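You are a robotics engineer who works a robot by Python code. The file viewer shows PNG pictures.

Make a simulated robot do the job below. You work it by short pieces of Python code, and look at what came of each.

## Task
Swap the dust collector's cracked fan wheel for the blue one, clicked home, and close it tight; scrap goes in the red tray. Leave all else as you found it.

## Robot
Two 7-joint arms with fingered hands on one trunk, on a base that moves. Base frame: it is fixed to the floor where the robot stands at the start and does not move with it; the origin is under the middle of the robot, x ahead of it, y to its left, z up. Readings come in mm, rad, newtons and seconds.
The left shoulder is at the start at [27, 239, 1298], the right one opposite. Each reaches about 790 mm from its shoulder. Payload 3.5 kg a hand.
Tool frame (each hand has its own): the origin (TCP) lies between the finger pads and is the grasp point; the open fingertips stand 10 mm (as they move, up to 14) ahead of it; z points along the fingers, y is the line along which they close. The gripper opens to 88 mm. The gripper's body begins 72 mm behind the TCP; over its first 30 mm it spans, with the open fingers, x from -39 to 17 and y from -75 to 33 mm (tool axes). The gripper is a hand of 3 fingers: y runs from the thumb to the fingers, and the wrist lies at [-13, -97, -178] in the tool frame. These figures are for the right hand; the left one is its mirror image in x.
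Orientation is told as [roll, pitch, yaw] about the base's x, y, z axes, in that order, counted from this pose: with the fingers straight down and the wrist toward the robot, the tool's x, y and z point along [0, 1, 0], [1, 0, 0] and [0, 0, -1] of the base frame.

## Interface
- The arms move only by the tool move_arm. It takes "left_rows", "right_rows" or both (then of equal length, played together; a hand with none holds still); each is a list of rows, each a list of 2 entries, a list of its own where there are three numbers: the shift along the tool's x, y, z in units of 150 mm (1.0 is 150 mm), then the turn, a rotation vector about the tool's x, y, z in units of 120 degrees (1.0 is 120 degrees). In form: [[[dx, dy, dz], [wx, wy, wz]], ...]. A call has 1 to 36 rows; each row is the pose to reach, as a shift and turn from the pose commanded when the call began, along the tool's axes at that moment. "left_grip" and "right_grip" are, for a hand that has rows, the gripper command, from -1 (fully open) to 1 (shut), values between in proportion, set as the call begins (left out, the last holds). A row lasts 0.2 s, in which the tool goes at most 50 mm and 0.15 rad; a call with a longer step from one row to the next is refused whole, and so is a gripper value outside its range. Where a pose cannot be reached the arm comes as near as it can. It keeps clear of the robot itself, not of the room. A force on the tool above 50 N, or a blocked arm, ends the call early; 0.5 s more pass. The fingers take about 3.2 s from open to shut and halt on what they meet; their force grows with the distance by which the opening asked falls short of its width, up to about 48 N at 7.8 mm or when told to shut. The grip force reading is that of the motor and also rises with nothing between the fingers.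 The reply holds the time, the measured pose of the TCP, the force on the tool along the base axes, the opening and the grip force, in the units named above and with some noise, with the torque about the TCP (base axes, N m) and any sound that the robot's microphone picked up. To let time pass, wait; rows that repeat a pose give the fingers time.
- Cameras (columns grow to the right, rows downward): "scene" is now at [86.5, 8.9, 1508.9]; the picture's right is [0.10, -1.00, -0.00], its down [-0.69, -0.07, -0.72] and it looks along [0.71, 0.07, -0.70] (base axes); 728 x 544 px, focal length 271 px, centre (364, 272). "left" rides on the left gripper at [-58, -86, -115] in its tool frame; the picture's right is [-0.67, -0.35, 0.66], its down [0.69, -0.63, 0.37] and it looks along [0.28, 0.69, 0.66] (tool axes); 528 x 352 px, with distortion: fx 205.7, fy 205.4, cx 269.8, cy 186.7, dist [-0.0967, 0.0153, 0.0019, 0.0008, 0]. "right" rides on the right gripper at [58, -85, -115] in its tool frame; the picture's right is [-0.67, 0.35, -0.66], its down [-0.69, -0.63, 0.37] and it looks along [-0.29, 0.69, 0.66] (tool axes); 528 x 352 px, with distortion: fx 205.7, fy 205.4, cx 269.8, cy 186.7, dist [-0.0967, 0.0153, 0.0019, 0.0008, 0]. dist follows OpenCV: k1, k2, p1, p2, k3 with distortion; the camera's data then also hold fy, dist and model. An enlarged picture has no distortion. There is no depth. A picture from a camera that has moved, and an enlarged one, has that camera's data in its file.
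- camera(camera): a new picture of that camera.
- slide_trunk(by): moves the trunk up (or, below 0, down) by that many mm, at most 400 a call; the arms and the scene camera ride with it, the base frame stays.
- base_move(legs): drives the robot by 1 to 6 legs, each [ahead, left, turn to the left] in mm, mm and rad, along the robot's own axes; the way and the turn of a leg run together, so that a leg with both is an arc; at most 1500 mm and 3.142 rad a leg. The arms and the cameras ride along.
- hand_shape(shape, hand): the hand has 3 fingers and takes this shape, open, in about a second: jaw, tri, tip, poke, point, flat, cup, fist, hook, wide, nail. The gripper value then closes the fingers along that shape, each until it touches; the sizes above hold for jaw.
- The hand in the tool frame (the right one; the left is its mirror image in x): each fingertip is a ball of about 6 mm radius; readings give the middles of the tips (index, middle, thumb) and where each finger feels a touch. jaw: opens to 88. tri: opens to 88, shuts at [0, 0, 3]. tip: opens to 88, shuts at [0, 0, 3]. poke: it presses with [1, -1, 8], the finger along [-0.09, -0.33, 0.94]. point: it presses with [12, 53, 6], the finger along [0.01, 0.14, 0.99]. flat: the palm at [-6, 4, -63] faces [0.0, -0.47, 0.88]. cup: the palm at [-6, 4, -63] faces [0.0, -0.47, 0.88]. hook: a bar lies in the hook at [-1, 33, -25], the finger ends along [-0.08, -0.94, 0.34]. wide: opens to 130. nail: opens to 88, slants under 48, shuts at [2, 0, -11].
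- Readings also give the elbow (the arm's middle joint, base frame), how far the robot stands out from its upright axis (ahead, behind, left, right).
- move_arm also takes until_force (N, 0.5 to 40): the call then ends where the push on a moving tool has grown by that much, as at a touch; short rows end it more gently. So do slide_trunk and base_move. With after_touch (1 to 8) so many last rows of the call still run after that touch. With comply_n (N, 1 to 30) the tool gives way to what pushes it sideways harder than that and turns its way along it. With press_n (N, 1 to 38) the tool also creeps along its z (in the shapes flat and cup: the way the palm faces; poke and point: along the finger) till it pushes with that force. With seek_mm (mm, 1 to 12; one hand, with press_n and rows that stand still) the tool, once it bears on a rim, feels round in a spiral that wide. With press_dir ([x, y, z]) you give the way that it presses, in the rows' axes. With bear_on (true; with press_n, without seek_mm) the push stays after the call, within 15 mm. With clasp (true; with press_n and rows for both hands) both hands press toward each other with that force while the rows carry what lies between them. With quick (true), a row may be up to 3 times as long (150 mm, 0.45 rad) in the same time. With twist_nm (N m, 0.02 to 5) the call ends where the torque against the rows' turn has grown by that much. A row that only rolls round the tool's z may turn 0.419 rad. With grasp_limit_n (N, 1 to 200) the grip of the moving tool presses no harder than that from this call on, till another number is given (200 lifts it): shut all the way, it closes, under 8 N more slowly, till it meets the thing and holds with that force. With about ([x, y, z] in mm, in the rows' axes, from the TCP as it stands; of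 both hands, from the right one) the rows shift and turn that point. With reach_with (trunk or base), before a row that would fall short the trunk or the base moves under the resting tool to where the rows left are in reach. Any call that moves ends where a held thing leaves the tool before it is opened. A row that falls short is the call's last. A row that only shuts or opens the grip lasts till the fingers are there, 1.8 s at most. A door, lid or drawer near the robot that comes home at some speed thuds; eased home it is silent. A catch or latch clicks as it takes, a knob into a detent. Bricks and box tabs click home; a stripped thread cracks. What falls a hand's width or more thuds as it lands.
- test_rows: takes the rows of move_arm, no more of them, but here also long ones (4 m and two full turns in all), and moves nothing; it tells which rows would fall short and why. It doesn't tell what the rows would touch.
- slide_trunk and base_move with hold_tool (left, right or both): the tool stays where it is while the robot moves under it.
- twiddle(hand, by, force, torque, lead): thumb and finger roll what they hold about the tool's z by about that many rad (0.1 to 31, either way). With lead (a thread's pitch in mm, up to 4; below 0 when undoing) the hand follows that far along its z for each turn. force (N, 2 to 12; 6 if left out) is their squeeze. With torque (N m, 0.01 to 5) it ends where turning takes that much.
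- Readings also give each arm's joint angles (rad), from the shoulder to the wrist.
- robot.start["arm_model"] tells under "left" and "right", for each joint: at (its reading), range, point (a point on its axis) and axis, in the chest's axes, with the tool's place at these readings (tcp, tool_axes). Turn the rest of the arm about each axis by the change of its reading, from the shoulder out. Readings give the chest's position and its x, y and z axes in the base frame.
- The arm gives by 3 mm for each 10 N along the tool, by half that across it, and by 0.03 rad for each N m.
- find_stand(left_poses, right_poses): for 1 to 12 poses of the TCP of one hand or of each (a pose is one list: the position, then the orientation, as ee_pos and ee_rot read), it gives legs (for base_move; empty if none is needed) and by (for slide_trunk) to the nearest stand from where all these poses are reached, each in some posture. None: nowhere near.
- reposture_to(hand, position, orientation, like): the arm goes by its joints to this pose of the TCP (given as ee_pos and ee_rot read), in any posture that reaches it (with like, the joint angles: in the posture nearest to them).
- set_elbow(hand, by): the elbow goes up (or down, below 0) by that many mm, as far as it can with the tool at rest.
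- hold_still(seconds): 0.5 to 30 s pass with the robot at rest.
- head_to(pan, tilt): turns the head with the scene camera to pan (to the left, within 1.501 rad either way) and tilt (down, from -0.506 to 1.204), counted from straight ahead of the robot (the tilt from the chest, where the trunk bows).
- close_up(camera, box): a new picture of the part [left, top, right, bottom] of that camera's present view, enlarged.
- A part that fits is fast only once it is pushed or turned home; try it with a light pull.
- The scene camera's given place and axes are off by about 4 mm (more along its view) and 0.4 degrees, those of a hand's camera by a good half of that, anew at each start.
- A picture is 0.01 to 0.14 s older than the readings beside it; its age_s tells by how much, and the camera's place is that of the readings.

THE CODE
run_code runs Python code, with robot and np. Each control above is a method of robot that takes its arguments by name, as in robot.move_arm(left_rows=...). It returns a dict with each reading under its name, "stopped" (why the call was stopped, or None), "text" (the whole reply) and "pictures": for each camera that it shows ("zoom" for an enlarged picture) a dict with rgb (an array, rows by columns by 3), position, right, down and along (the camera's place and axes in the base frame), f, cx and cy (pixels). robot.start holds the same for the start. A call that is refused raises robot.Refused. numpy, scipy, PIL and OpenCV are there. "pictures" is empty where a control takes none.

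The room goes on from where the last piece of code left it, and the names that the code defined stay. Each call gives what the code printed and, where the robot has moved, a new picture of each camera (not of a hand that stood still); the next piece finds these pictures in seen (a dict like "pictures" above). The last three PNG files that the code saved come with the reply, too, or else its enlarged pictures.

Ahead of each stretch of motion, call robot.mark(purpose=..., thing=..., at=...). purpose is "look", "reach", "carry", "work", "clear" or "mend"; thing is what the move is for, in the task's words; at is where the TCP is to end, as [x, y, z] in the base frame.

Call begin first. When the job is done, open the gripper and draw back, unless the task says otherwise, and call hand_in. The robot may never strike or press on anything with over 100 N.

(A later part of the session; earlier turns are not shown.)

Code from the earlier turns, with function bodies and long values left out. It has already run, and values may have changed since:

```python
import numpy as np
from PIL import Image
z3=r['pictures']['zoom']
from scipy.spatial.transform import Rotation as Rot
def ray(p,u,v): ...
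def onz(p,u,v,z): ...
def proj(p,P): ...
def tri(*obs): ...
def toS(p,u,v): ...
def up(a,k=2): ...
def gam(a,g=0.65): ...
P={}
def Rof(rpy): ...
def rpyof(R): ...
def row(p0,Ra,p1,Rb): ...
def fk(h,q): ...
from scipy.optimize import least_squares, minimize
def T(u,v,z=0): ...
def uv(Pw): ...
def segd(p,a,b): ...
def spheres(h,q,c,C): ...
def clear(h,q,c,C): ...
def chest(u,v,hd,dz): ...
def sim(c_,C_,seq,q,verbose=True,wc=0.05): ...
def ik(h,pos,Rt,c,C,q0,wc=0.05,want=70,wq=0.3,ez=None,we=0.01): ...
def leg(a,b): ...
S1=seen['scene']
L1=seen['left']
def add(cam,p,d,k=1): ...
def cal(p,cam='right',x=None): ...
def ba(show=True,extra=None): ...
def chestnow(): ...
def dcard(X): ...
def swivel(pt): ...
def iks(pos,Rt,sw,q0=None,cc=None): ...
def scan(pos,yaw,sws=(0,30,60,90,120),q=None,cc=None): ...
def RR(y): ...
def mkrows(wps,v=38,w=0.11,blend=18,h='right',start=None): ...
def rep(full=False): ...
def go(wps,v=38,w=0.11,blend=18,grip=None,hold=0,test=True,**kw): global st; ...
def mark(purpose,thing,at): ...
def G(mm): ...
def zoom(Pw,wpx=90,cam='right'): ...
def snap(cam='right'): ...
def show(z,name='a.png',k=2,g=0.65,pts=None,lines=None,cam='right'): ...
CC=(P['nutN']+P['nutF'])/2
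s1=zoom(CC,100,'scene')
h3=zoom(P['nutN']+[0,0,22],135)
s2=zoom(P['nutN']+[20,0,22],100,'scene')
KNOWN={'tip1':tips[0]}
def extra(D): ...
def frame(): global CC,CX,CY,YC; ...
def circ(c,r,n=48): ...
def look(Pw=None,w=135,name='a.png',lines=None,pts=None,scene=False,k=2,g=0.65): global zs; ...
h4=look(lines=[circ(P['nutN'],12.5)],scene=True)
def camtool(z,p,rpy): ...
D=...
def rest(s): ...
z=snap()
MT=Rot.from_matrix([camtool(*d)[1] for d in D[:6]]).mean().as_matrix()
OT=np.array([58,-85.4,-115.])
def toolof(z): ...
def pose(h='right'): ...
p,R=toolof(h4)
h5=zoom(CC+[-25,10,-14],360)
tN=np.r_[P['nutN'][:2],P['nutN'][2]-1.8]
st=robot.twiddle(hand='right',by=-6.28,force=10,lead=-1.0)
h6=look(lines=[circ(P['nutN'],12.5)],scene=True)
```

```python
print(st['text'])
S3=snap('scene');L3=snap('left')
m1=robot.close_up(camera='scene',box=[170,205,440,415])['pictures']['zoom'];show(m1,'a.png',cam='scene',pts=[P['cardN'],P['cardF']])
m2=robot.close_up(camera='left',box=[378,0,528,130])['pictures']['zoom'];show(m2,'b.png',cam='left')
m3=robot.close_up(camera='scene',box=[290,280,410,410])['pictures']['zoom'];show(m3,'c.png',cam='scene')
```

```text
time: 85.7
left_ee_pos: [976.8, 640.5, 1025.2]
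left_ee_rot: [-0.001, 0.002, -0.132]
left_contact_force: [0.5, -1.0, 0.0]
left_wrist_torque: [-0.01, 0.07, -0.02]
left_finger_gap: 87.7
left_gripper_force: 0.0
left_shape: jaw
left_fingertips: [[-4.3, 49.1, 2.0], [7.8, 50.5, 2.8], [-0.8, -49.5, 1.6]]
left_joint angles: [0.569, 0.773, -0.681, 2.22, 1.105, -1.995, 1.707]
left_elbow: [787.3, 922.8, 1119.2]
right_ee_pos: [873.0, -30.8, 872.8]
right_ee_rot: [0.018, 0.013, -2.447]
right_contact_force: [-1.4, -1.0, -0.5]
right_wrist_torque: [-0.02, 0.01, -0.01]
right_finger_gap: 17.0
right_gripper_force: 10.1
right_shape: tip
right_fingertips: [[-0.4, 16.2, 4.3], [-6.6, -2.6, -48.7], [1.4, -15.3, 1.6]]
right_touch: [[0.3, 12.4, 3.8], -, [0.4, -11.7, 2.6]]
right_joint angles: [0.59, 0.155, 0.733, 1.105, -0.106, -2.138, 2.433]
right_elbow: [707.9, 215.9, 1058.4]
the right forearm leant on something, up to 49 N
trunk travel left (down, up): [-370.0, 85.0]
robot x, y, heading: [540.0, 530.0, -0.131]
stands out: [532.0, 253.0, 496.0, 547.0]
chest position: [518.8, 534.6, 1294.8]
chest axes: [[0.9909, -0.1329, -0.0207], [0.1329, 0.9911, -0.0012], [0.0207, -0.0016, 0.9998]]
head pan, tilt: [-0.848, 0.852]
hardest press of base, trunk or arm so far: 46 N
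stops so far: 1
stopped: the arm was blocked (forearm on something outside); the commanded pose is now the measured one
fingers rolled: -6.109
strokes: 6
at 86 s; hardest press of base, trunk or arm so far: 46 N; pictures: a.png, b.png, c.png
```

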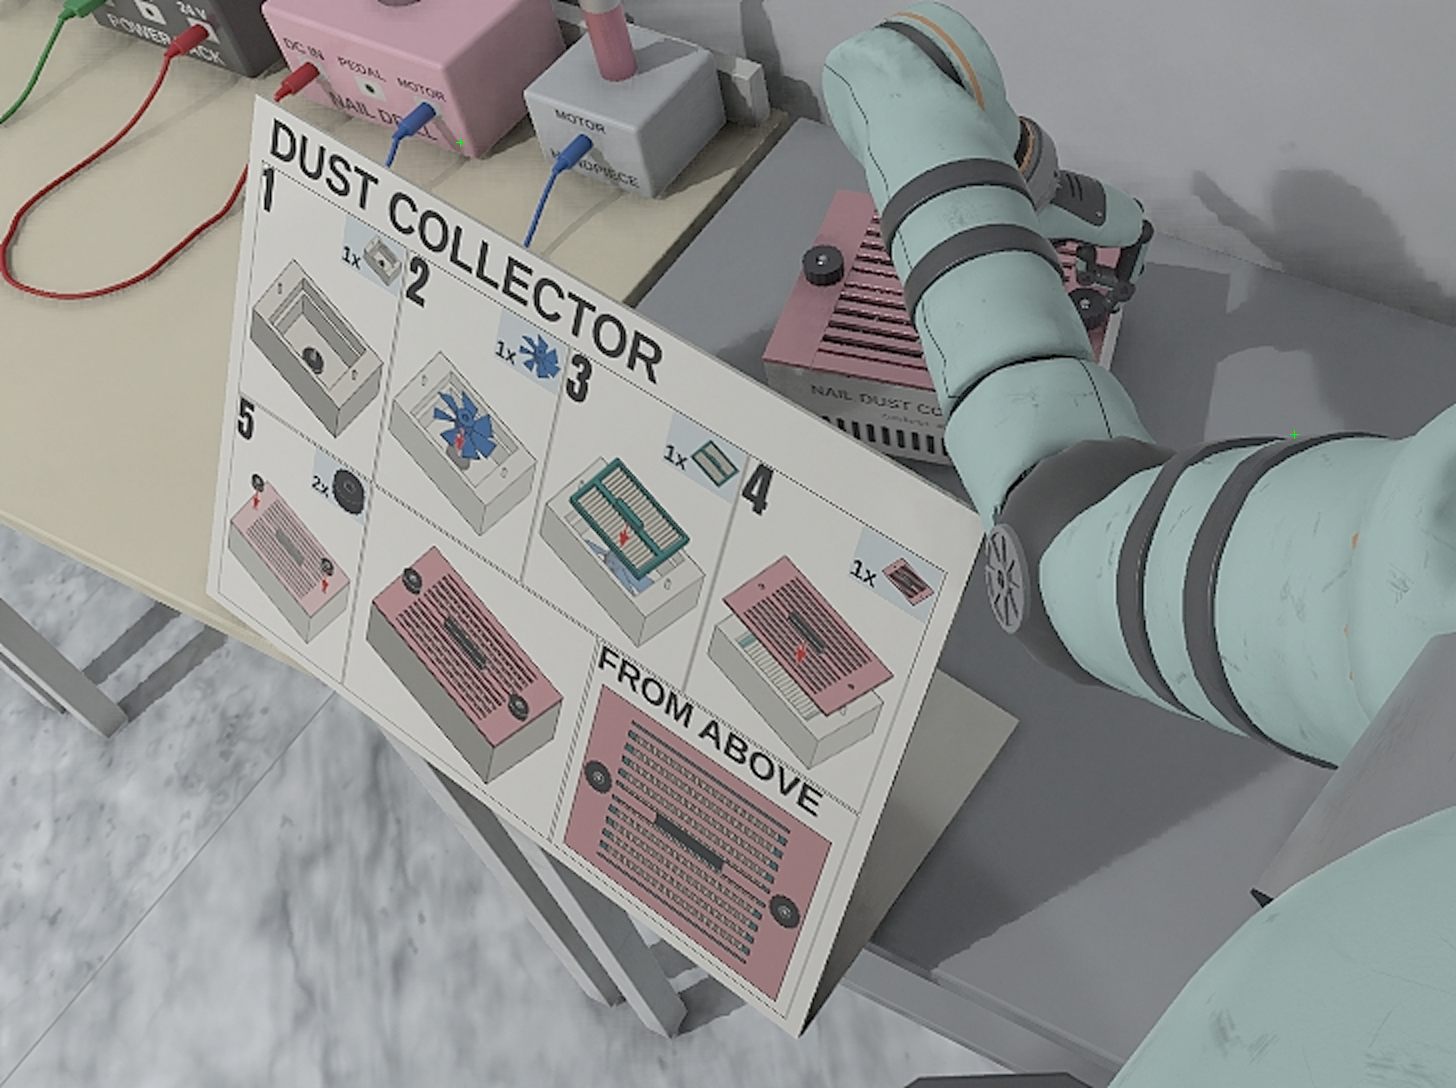

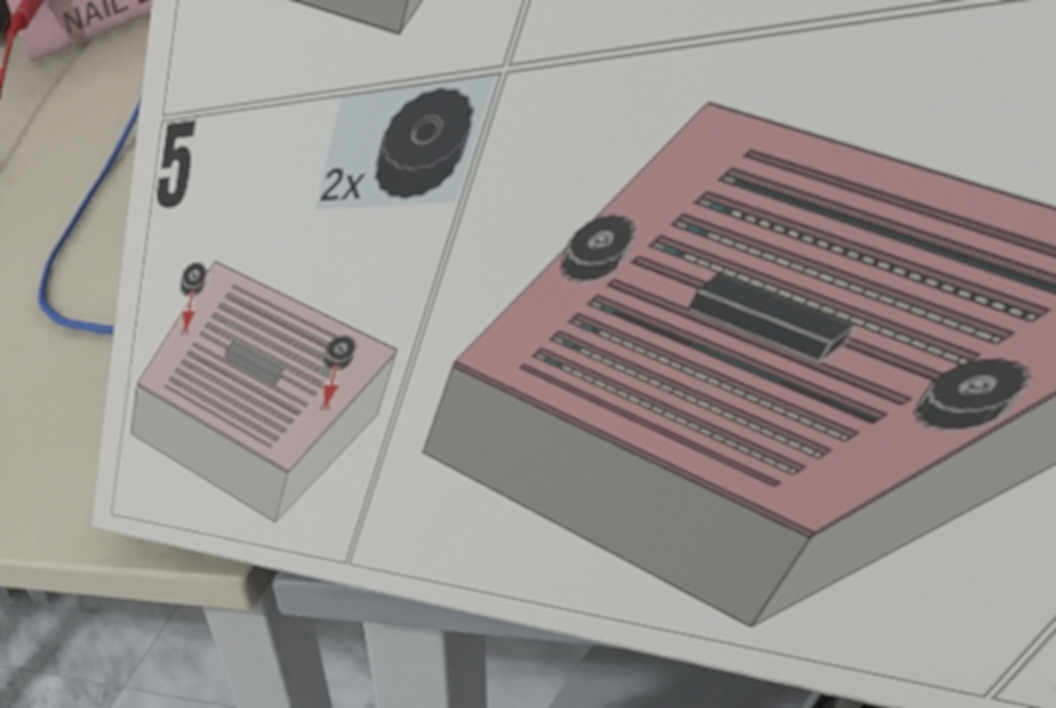

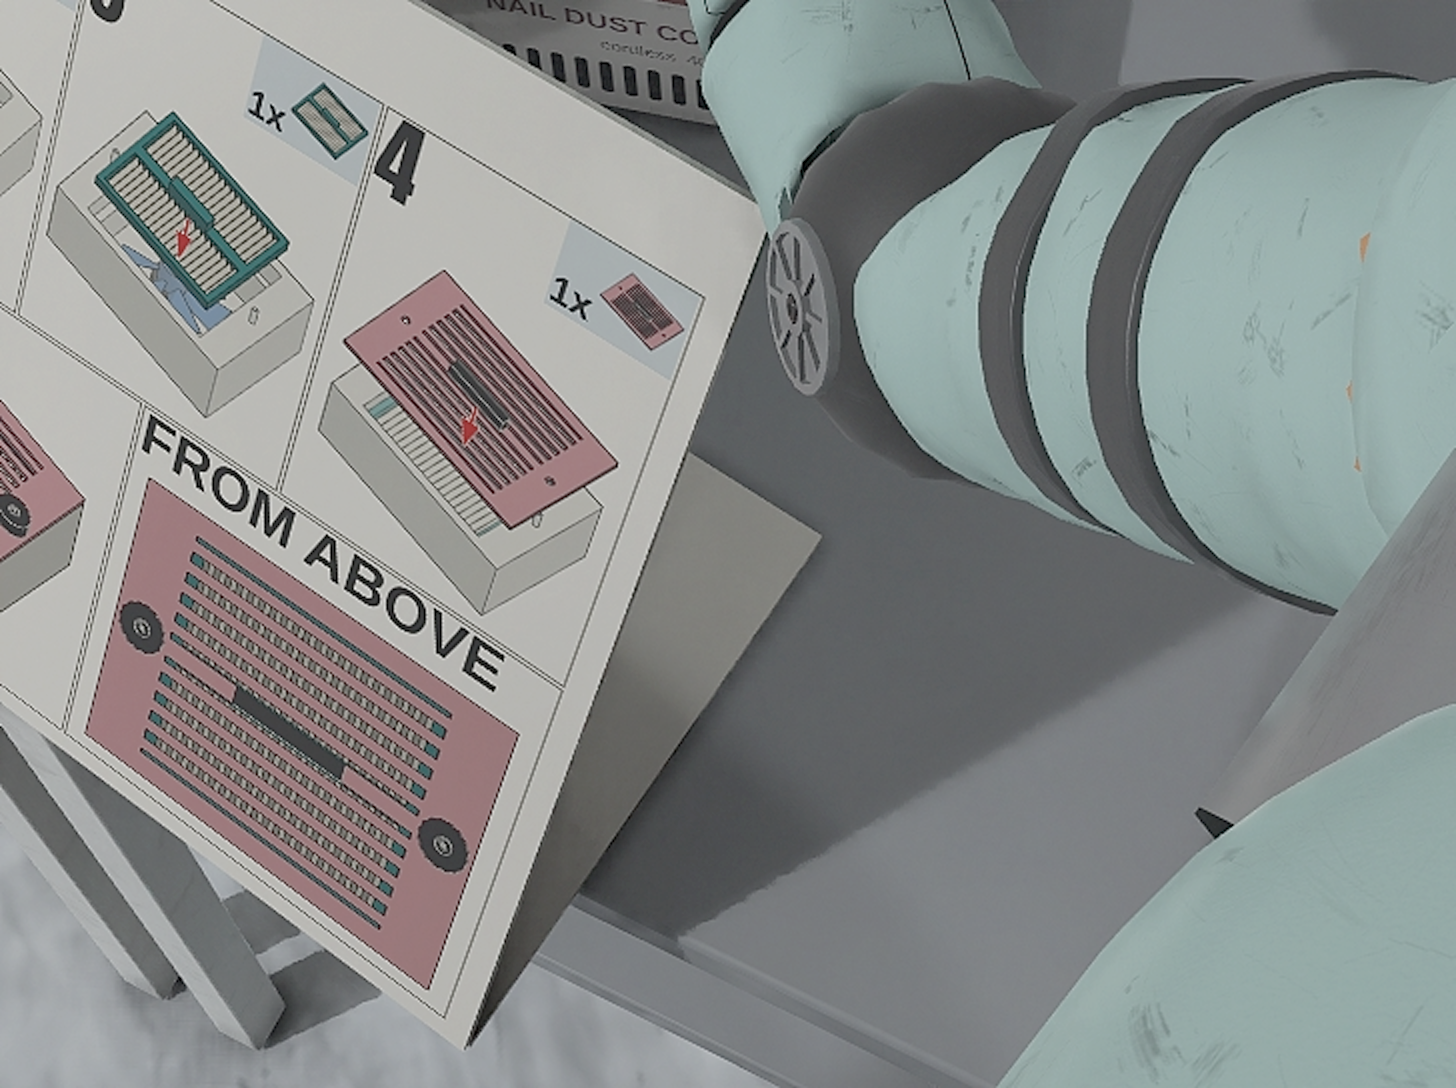

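```python
mc=cal(m1,'scene');k2=lambda u,v:((u+.5)/2-.5,(v+.5)/2-.5)
cor={'topF':(257,95),'topN':(979,519),'botN':(798,1037),'botF':(206,594)}
for n,z_ in (('topF',1046),('topN',1046),('botN',786),('botF',786)): print(n,uv(onz(mc,*k2(*cor[n]),z_)))
print('base back near',uv(onz(mc,*k2(1019,721),786)))
print('botF tri',uv(tri((mc,*k2(206,594)),(cal(m2,'left'),*k2(92,525)))[0]))
s1c=cal(S1,'scene')
print('orig: botN',uv(onz(s1c,377,395,786)),'botF',uv(onz(s1c,247,331,786)),'back',uv(onz(cal(z3,'scene'),326,303,786)),uv(onz(cal(z3,'scene'),314,151,786)),uv(P['cardN']),uv(P['cardF']))
def f(x):
    R=Rot.from_rotvec(x[3:6]).as_matrix();W=np.array([[420,0,297],[0,0,297],[0,0,0],[420,0,0.]])@R.T+x[:3]
    return (proj(mc,W)-np.array([k2(*cor[n]) for n in cor])).ravel()
s=least_squares(f,np.r_[T(450,-70,786),0.5,0,0]);x=s.x
W=np.array([[420,0,297],[0,0,297],[0,0,0],[420,0,0.]])@Rot.from_rotvec(x[3:6]).as_matrix().T+x[:3]
print(uv(W),s.fun)
```

```text
topF [ 862.7  168.  1046. ]
topN [ 428.2   91.4 1046. ]
botN [459.5 -51.7 786. ]
botF [890.6  12.5 786. ]
base back near [431.5 135.7 786. ]
botF tri [873.5   7.  807.5]
orig: botN [339.3  28.9 786. ] botF [748.8  35.2 786. ] back [328.6 223.  786. ] [744.  224.8 786. ] [ 330.7  181.9 1045. ] [ 748.2  181.6 1046.7]
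[[ 843.2  154.9 1061. ]
 [ 428.1   93.3 1044.4]
 [ 460.   -52.7  787.7]
 [ 875.2    8.9  804.3]] [-1.   1.2  1.2 -0.6 -1.3  0.3  0.9 -0.9]
at 86 s; hardest press of base, trunk or arm so far: 46 N; pictures: none, as the robot has not moved
```

```python
CARD0=dict(topN=P['cardN'].copy(),topF=P['cardF'].copy())
CARD=dict(topN=W[1].copy(),topF=W[0].copy())
def dcard(X):
    a=CARD['topN'];e=CARD['topF']-a;L=np.linalg.norm(e);e=e/L;n=np.cross(e,[0,0,1.]);n/=np.linalg.norm(n);w=np.cross(n,e)
    d=X-a;p=np.stack([d@n,d@w],1);t=d@e
    dd=np.minimum(segd(p,(-150,-260),(0,0)),segd(p,(-42,-80),(35,-260)))
    return np.hypot(dd,np.maximum(0,np.maximum(-t,t-L)))-2
def fore(q,cc):
    pt=spheres('right',q,*cc)[4];return dcard(np.array([pt[3]+t*(pt[5]-pt[3]) for t in np.linspace(0,1,60)]+[pt[3]+t*(pt[1]-pt[3]) for t in np.linspace(0,1,60)])).min()
def axisz(z,u,v,xy,cam='right',k=2):
    o,d=ray(cal(z,cam),(u+.5)/k-.5,(v+.5)/k-.5);t=(np.array(xy[:2])-o[:2])@d[:2]/(d[:2]@d[:2]);return o+t*d
print('nut top now',axisz(h6,534,347,P['nutN']),P['nutN'],toolof(h6)[0])
q0=np.array(st['right_joint angles']);cc=chestnow();p0,Ra=pose()
for dz,yaw,sw in [(30,-2.3,20),(35,-2.0,40),(35,-1.3,60)]:
    q,e=iks(p0+[0,0,dz],Rof([0,0,yaw]),sw);print(dz,yaw,sw,e,q.round(2).tolist())
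    for t in (0,0.05,0.1,0.2,0.35,0.5,0.75,1):
        qq=q0+t*(q-q0);X,r,p,R,pt=spheres('right',qq,*cc);print('   ',t,p-spheres('right',q0,*cc)[2],uv(pt[3]),round(fore(qq,cc),1))
m4=robot.close_up(camera='scene',box=[330,290,380,328])['pictures']['zoom'];show(m4,'a.png',cam='scene',k=1)
Image.fromarray(gam(up(L3['rgb']))).save('b.png')
```

```text
nut top now [873.6 -30.3 874.5] [873.6 -29.5 870.4] [872.8 -30.4 873.3]
30 -2.3 20 0.000571866313995224 [0.43, 0.42, 0.22, 1.25, 0.69, -2.53, 2.79]
    0 [0. 0. 0.] [ 369.    87.9 1060.3] 40.6
    0.05 [ 1.  -1.7  3. ] [ 366.4   91.1 1059.9] 44.1
    0.1 [ 2.  -3.2  5.8] [ 363.8   94.2 1059.6] 47.6
    0.2 [ 3.7 -5.6 11.1] [ 358.4  100.4 1059. ] 54.5
    0.35 [ 5.6 -7.7 18. ] [ 350.1  109.4 1058.4] 64.8
    0.5 [ 6.6 -8.1 23.4] [ 341.5  118.1 1058. ] 74.9
    0.75 [ 5.6 -5.5 28.9] [ 326.5  132.  1058.1] 90.6
    1 [ 0.3  0.3 29.8] [ 310.8  145.1 1059.1] 104.3
35 -2.0 40 0.000499075327252957 [0.31, 0.62, -0.03, 1.42, 0.89, -2.4, 2.66]
    0 [0. 0. 0.] [ 369.    87.9 1060.3] 40.6
    0.05 [ 2.2 -6.1  6. ] [ 364.4   93.5 1059.7] 47.0
    0.1 [  4.4 -11.5  11.8] [ 359.7   99.  1059.1] 53.4
    0.2 [  8.6 -20.2  22.6] [ 350.   109.7 1058.4] 66.2
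    0.35 [ 14.2 -27.8  36. ] [ 334.7  125.1 1058.2] 84.8
    0.5 [ 18.  -29.2  44.8] [ 318.8  139.6 1059.1] 102.1
    0.75 [ 16.7 -19.8  47.5] [ 290.9  162.  1063.1] 125.7
    1 [ 0.3  0.3 34.8] [ 261.9  182.  1070.3] 139.3
35 -1.3 60 0.0002553963837297264 [0.1, 0.86, -0.16, 1.66, 0.78, -1.77, 1.95]
    0 [0. 0. 0.] [ 369.    87.9 1060.3] 40.6
    0.05 [  1.9 -14.6   8.7] [ 360.9   96.5 1058.7] 51.6
    0.1 [  4.1 -27.8  17.5] [ 352.4  104.9 1057.5] 62.7
    0.2 [  9.2 -49.4  35.1] [ 334.9  121.1 1056.1] 84.7
    0.35 [ 18.3 -69.   58.4] [ 307.3  143.6 1056.7] 116.1
    0.5 [ 27.1 -73.1  73.5] [ 278.7  164.1 1060.7] 143.1
    0.75 [ 30.6 -49.5  71.6] [ 230.5  193.6 1075.1] 170.7
    1 [ 0.3  0.3 34.8] [ 184.2  217.5 1099.2] 167.9
at 86 s; hardest press of base, trunk or arm so far: 46 N; pictures: a.png, b.png
```

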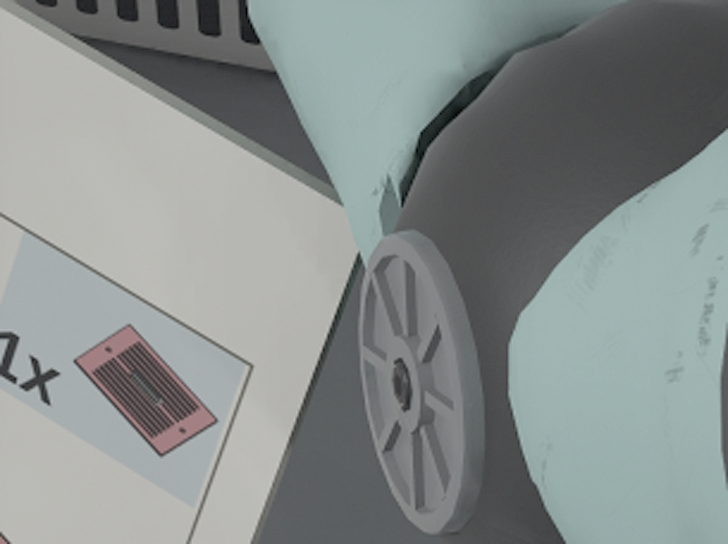

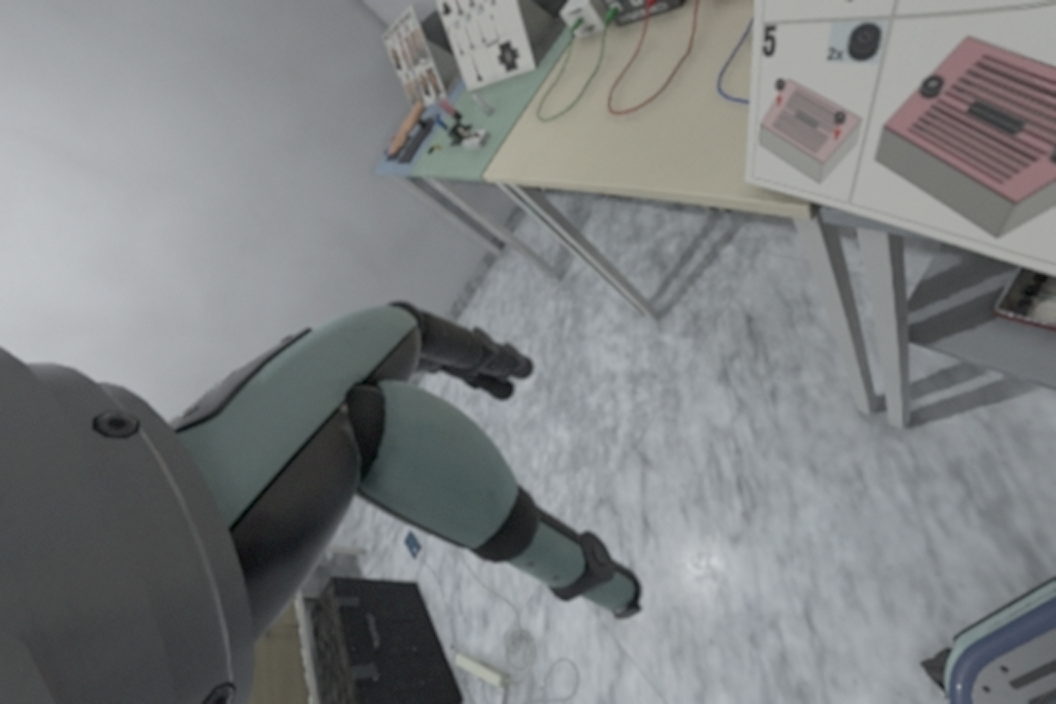

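```python
p0,Ra=pose();tg=p0+[0,0,30]
q,e=iks(tg,Rof([0,0,-2.3]),20)
mark('mend','card pushed by the forearm',tg)
st=robot.move_arm(right_rows=[[[0,0,0],[0,0,0]]],right_grip=G(55));rep()
if st['right_finger_gap']>45:
    st=robot.reposture_to(hand='right',position=[float(x) for x in tg],orientation=[0,0,-2.3],like=[float(x) for x in q]);rep()
snap('scene');m5=robot.close_up(camera='scene',box=[170,205,440,415])['pictures']['zoom'];show(m5,'b.png',cam='scene',pts=W)
h7=look(P['nutN']+[0,0,10],lines=[circ(P['nutN'],12.5)])
```

```text
t 87.3 stop None pos [874.6 -28.8 873.3] uv [491.9 360.  873.3] rot [0.02, 0.016, -2.446] F [0.2, 0.6, 0.4] T [0.0, 0.05, -0.01] gap 56.5 gf 0.1
   q [0.59, 0.15, 0.73, 1.11, -0.1, -2.14, 2.43] sw -14 elbow [ 368.8   87.3 1060.8] clear [  1.7 129.3] 9 chest z 1295.4 tips [[-0.4, 34.2, 3.9], [-7.9, -2.9, -40.6], [0.0, -33.7, 1.9]]
   > left_mean force: [-0.02, 0.0, 0.11]
   > right_mean force: [-1.03, -0.34, -0.7]
   > right joints allow a turn about the tool's z of: [0.524, -3.84]
   > the right forearm leant on something, up to 26 N
   > hardest press of base, trunk or arm so far: 46 N
   > stops so far: 1
t 89.2 stop None pos [871.5 -29.6 904.7] uv [488.7 360.3 904.7] rot [-0.001, -0.001, -2.298] F [-1.1, -0.2, 0.3] T [0.04, 0.01, -0.01] gap 57.1 gf 0.0
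   q [0.43, 0.37, 0.29, 1.28, 0.59, -2.52, 2.72] sw 15 elbow [ 316.7  133.1 1054.7] clear [ 55.8 123.6] 9 chest z 1295.5 tips [[-0.4, 34.2, 3.9], [-7.9, -2.9, -40.6], [0.0, -33.7, 1.9]]
   > the right forearm leant on something, up to 40 N
   > hardest press of base, trunk or arm so far: 46 N
   > stops so far: 1
at 89 s; hardest press of base, trunk or arm so far: 46 N; pictures: scene, right, b.png, a.png
```

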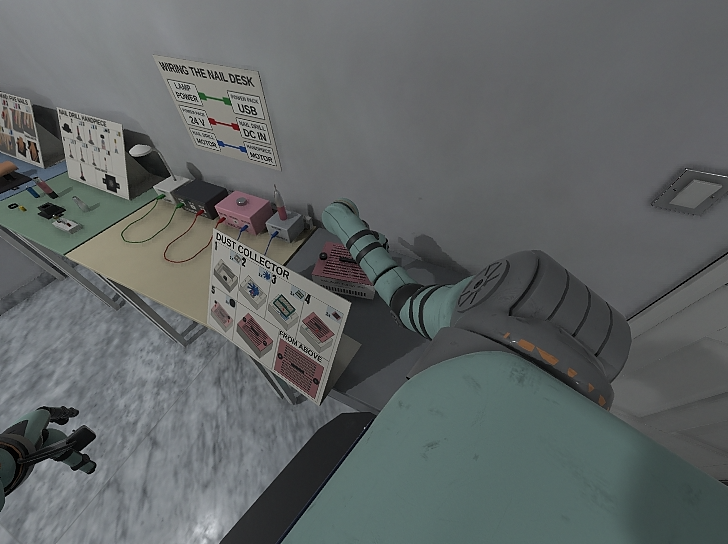

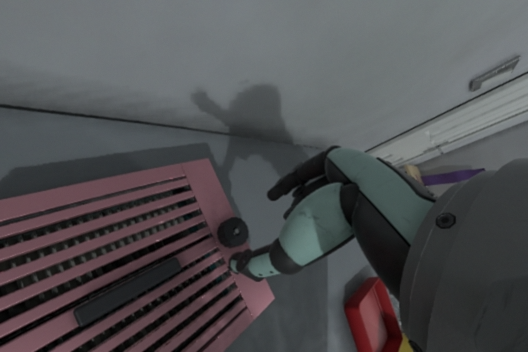

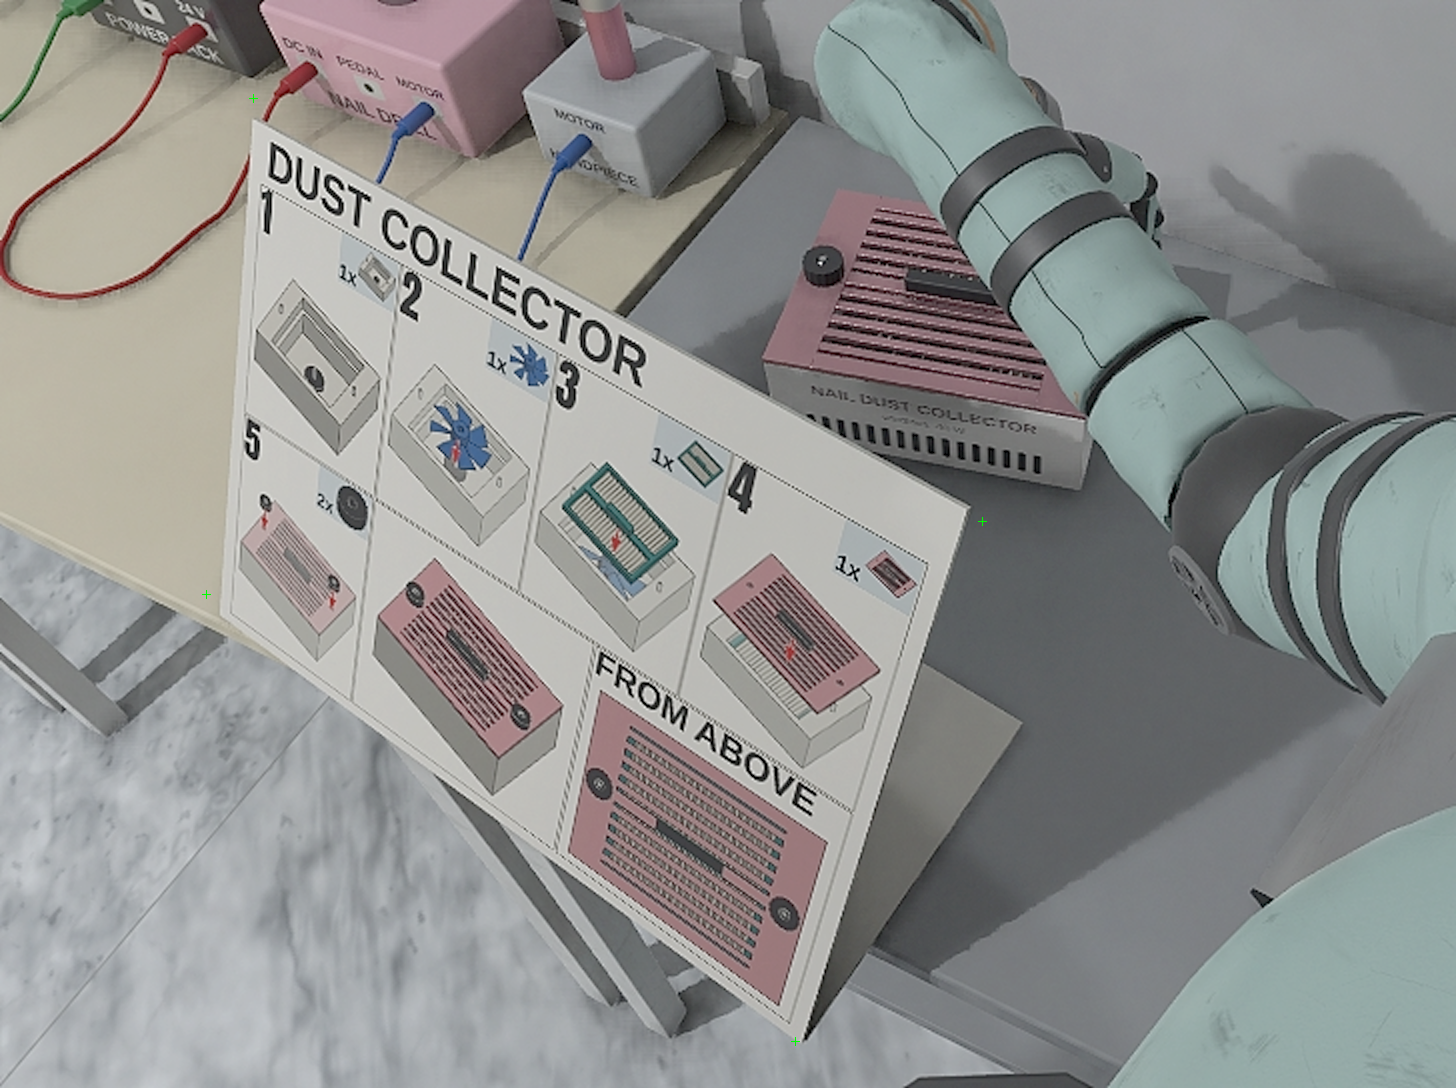

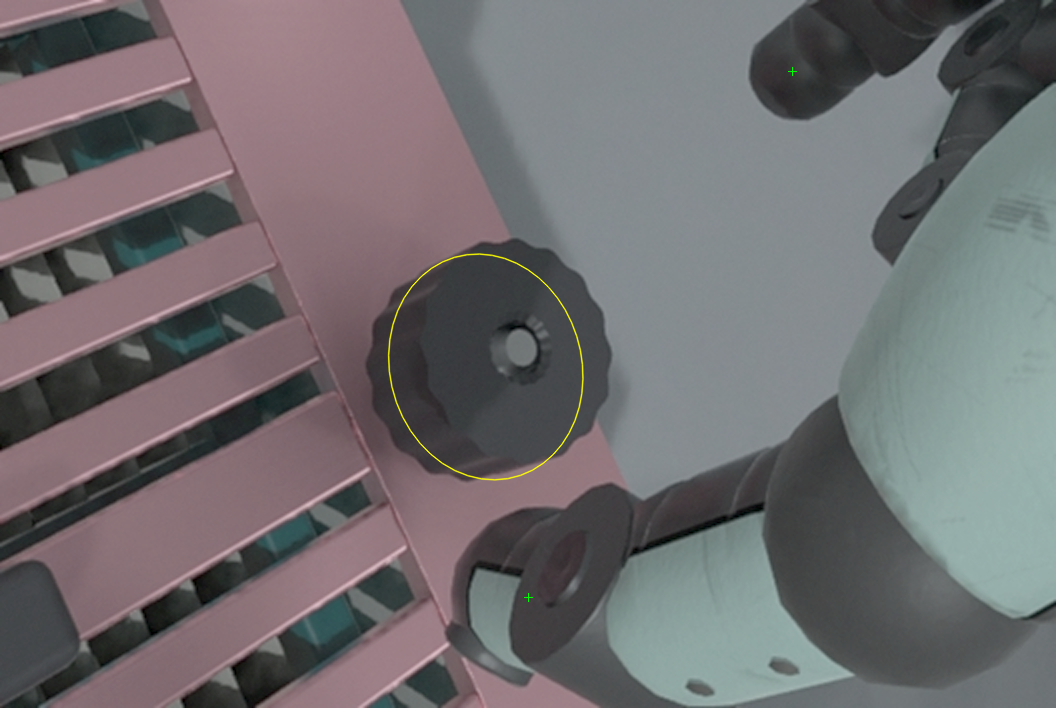

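```python
mc=cal(m5,'scene')
CARD=dict(topN=onz(mc,*k2(968,509),1046),topF=onz(mc,*k2(254,120),1046))
print(uv(CARD['topN']),uv(CARD['topF']),uv(onz(mc,*k2(801,1041),786)),uv(onz(mc,*k2(218,618),786)),uv(onz(mc,*k2(1023,722),786)))
KP=['cNL','cNR','cFL','cFR','nutF','nutN','bNL']
s3=zoom(CC,100,'scene');show(s3,'b.png',cam='scene',pts=[P[k] for k in KP])
h8=zoom(P['nutN']+[15,5,-12],260);show(h8,'a.png',k=3,pts=[P[k] for k in KP])
print(axisz(h7,519,349,P['nutN']))
```

```text
[ 435.    95.1 1046. ] [ 849.7  153.8 1046. ] [458.  -51.4 786. ] [872.6   4.5 786. ] [430. 137. 786.]
[873.6 -29.8 876.5]
at 89 s; hardest press of base, trunk or arm so far: 46 N; pictures: b.png, a.png
```

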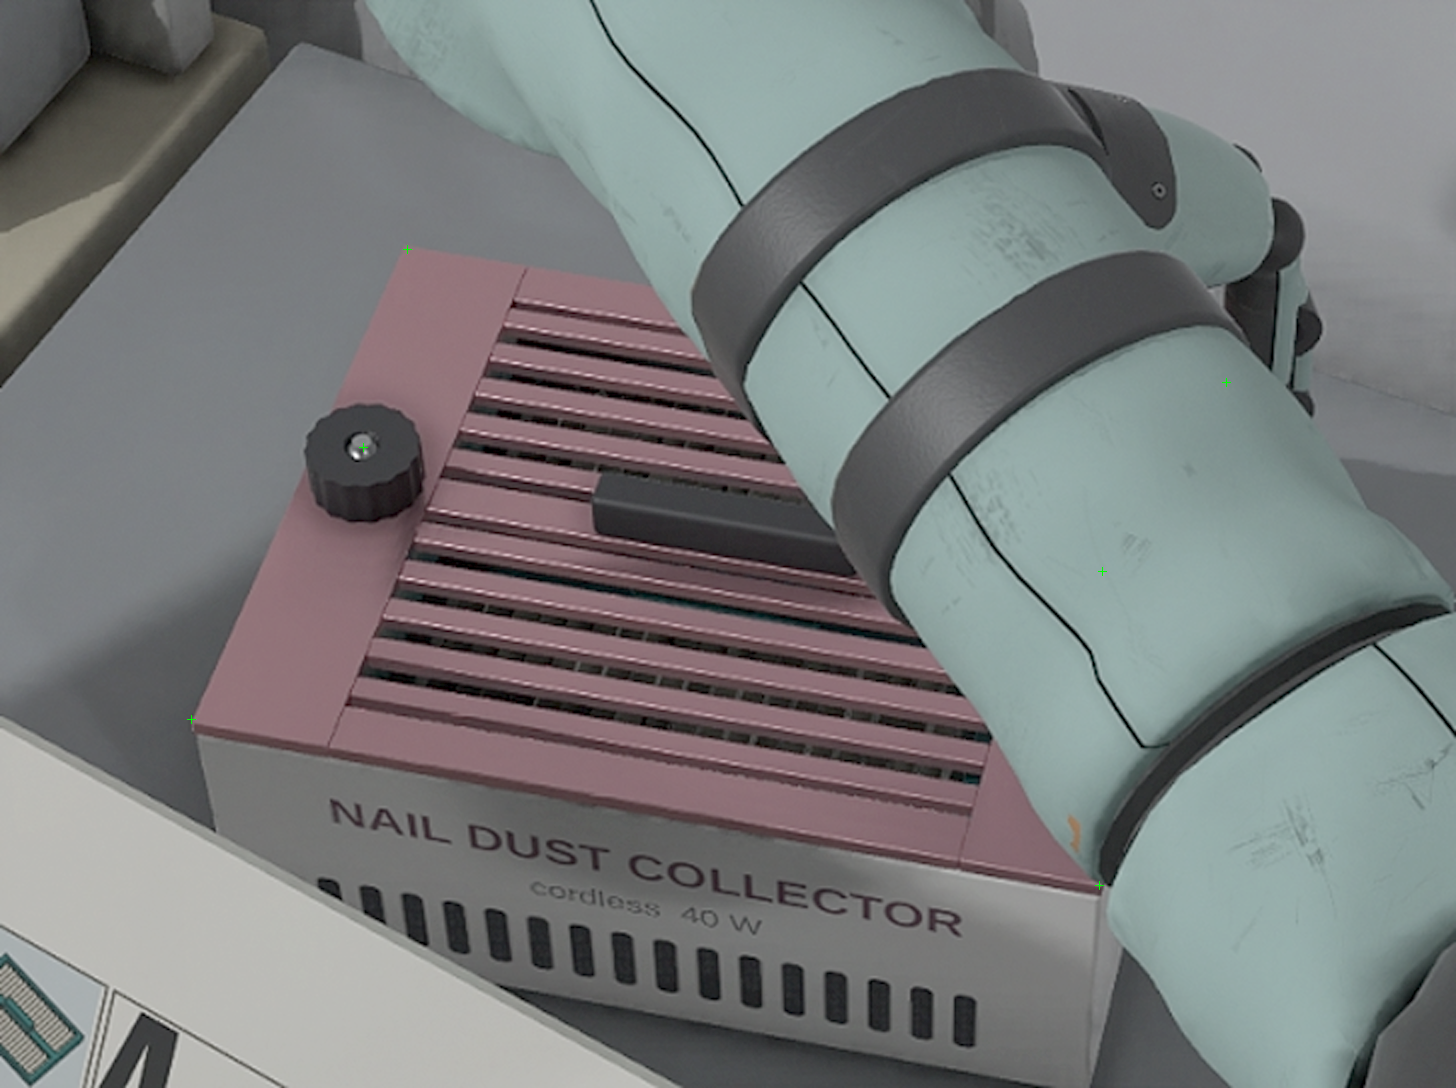

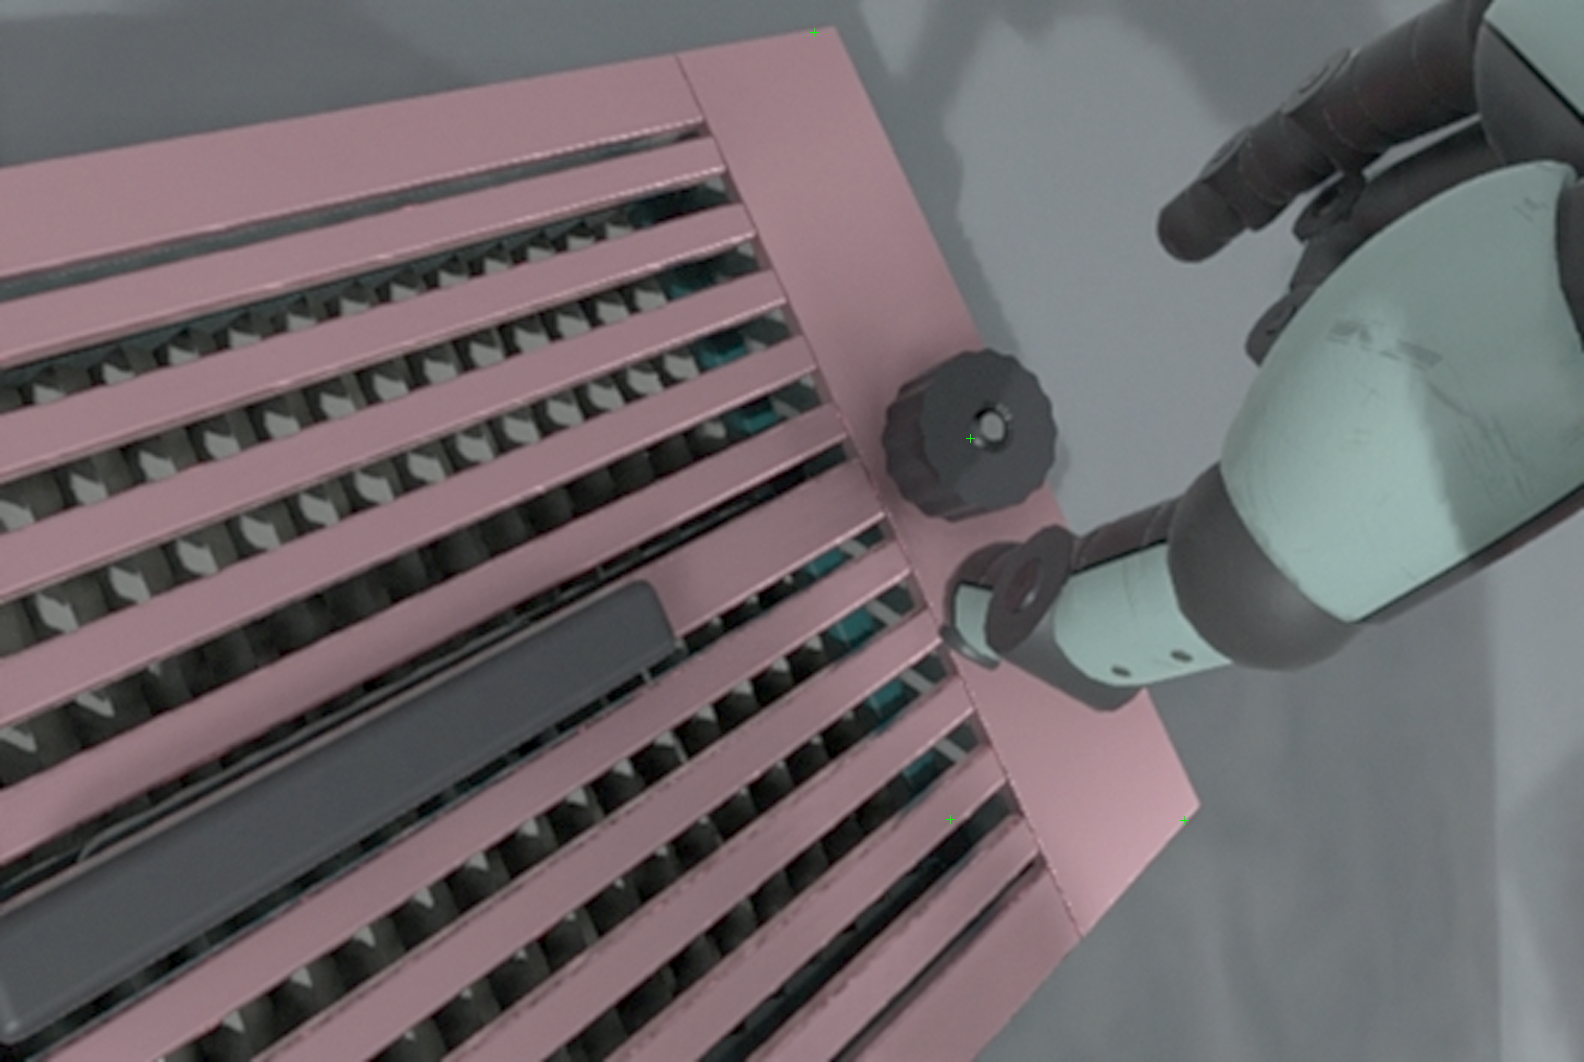

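```python
_ray,_proj=ray,proj
def ray(p,u,v): return _ray(p,u+0.5,v+0.5)
def proj(p,Pw): return _proj(p,Pw)-0.5
add('right',h8,{'cNR':(835,26),'cNL':(1200,804)},k=3)
add('scene',s3,{'cFL':(193,722),'cFR':(406,247),'nutF':(363,447)},k=2)
add('right',h3,{'studN':(428,380)},k=2);add('right',h4,{'studN':(537,359)},k=2);add('right',h7,{'studN':(521,349)},k=2);add('scene',zs,{'studN':(721,550)},k=2)
ba(extra=extra);frame()
print(axisz(h7,519,349,P['studN']),axisz(h4,530,361,P['studN']))
show(h7,'a.png',lines=[circ(P['nutN']+[0,0,1],12.5)],pts=[toolof(h7)[0]+toolof(h7)[1]@np.array([-0.4,34.2,3.9])])
```

```text
bNL [831.   35.  785.4] sd [0.4 0.4 1.2] res [1.6 0.6 0.5 0.6 0.7 0.5]
bNR [ 883.4 -102.3  785.7] sd [1.2 0.9 1.7] res [1.7 0.4 0.6]
cFL [1012.8  105.   860. ] sd [0.7 0.5 0.8] res [0.3 0.6 0.8 0.7 0.5 0.  0.5]
cFR [1066.5  -33.   860. ] sd [0.7 0.4 0.8] res [0.9 0.6 1.6 0.8 1.2 0.3 0.4 0.8]
cNL [830.9  34.6 860. ] sd [0.3 0.3 0.8] res [0.6 0.9 1.5 0.5 0.6 0.2 0.2]
cNR [ 884.7 -104.   860.1] sd [0.4 0.4 0.8] res [0.4 0.4 0.4 0.7 0.2 1.6 0.4]
cardF [1096.2  189.1 1047.3] sd [2.2 1.  1.4] res [0.5 1.2 0.3]
cardN [ 685.2  119.7 1045.7] sd [1.  0.7 1.1] res [1.6 0.4 0.1 0.4]
hub [619.7 -75.6 808.8] sd [1.8 0.6 2. ] res [1.4 0.3 0.2]
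nutF [1026.    31.3  871.7] sd [0.8 0.4 0.9] res [0.4 0.3 0.4 0.7 0.4 0.7 0.4 0. ]
nutN [871.7 -29.2 871.7] sd [0.4 0.4 0.9] res [0.9 0.9 0.5 0.7 0.4 0.8 0.5 0.5]
studN [871.5 -28.9 873.1] sd [0.3 0.3 0.8] res [0.5 0.5 0.2 1.1]
tip1 [897.8 -39.  906.5] sd [0.5 0.5 0.6] res [0.4 0.3]
tip2 [899.9 -38.9 866.8] sd [0.5 0.5 0.6] res [0.4 1.1]
{'scene': array([ 2.5,  1.8,  5. ,  0.3, -8.2,  4.1]), 'left': array([ 0.6, -3.4, -0.2,  5. ,  0.3,  2.4]), 'right': array([ 0.8,  1.5, -2.3, -2.1, -0.3, -1.3])} [0.5 0.3 0.7 0.8 0.9 1.1]
size 195.1144325191711 148.39341116030926 165.7145130468327 yaws 0.3704873009265141 0.3708433005946976 0.37332635498918815 [948.8   0.6 860. ] [948.8   1.  871.7]
[871.6 -29.1 873. ] [871.4 -29.  871.4]
at 89 s; hardest press of base, trunk or arm so far: 46 N; pictures: a.png
```

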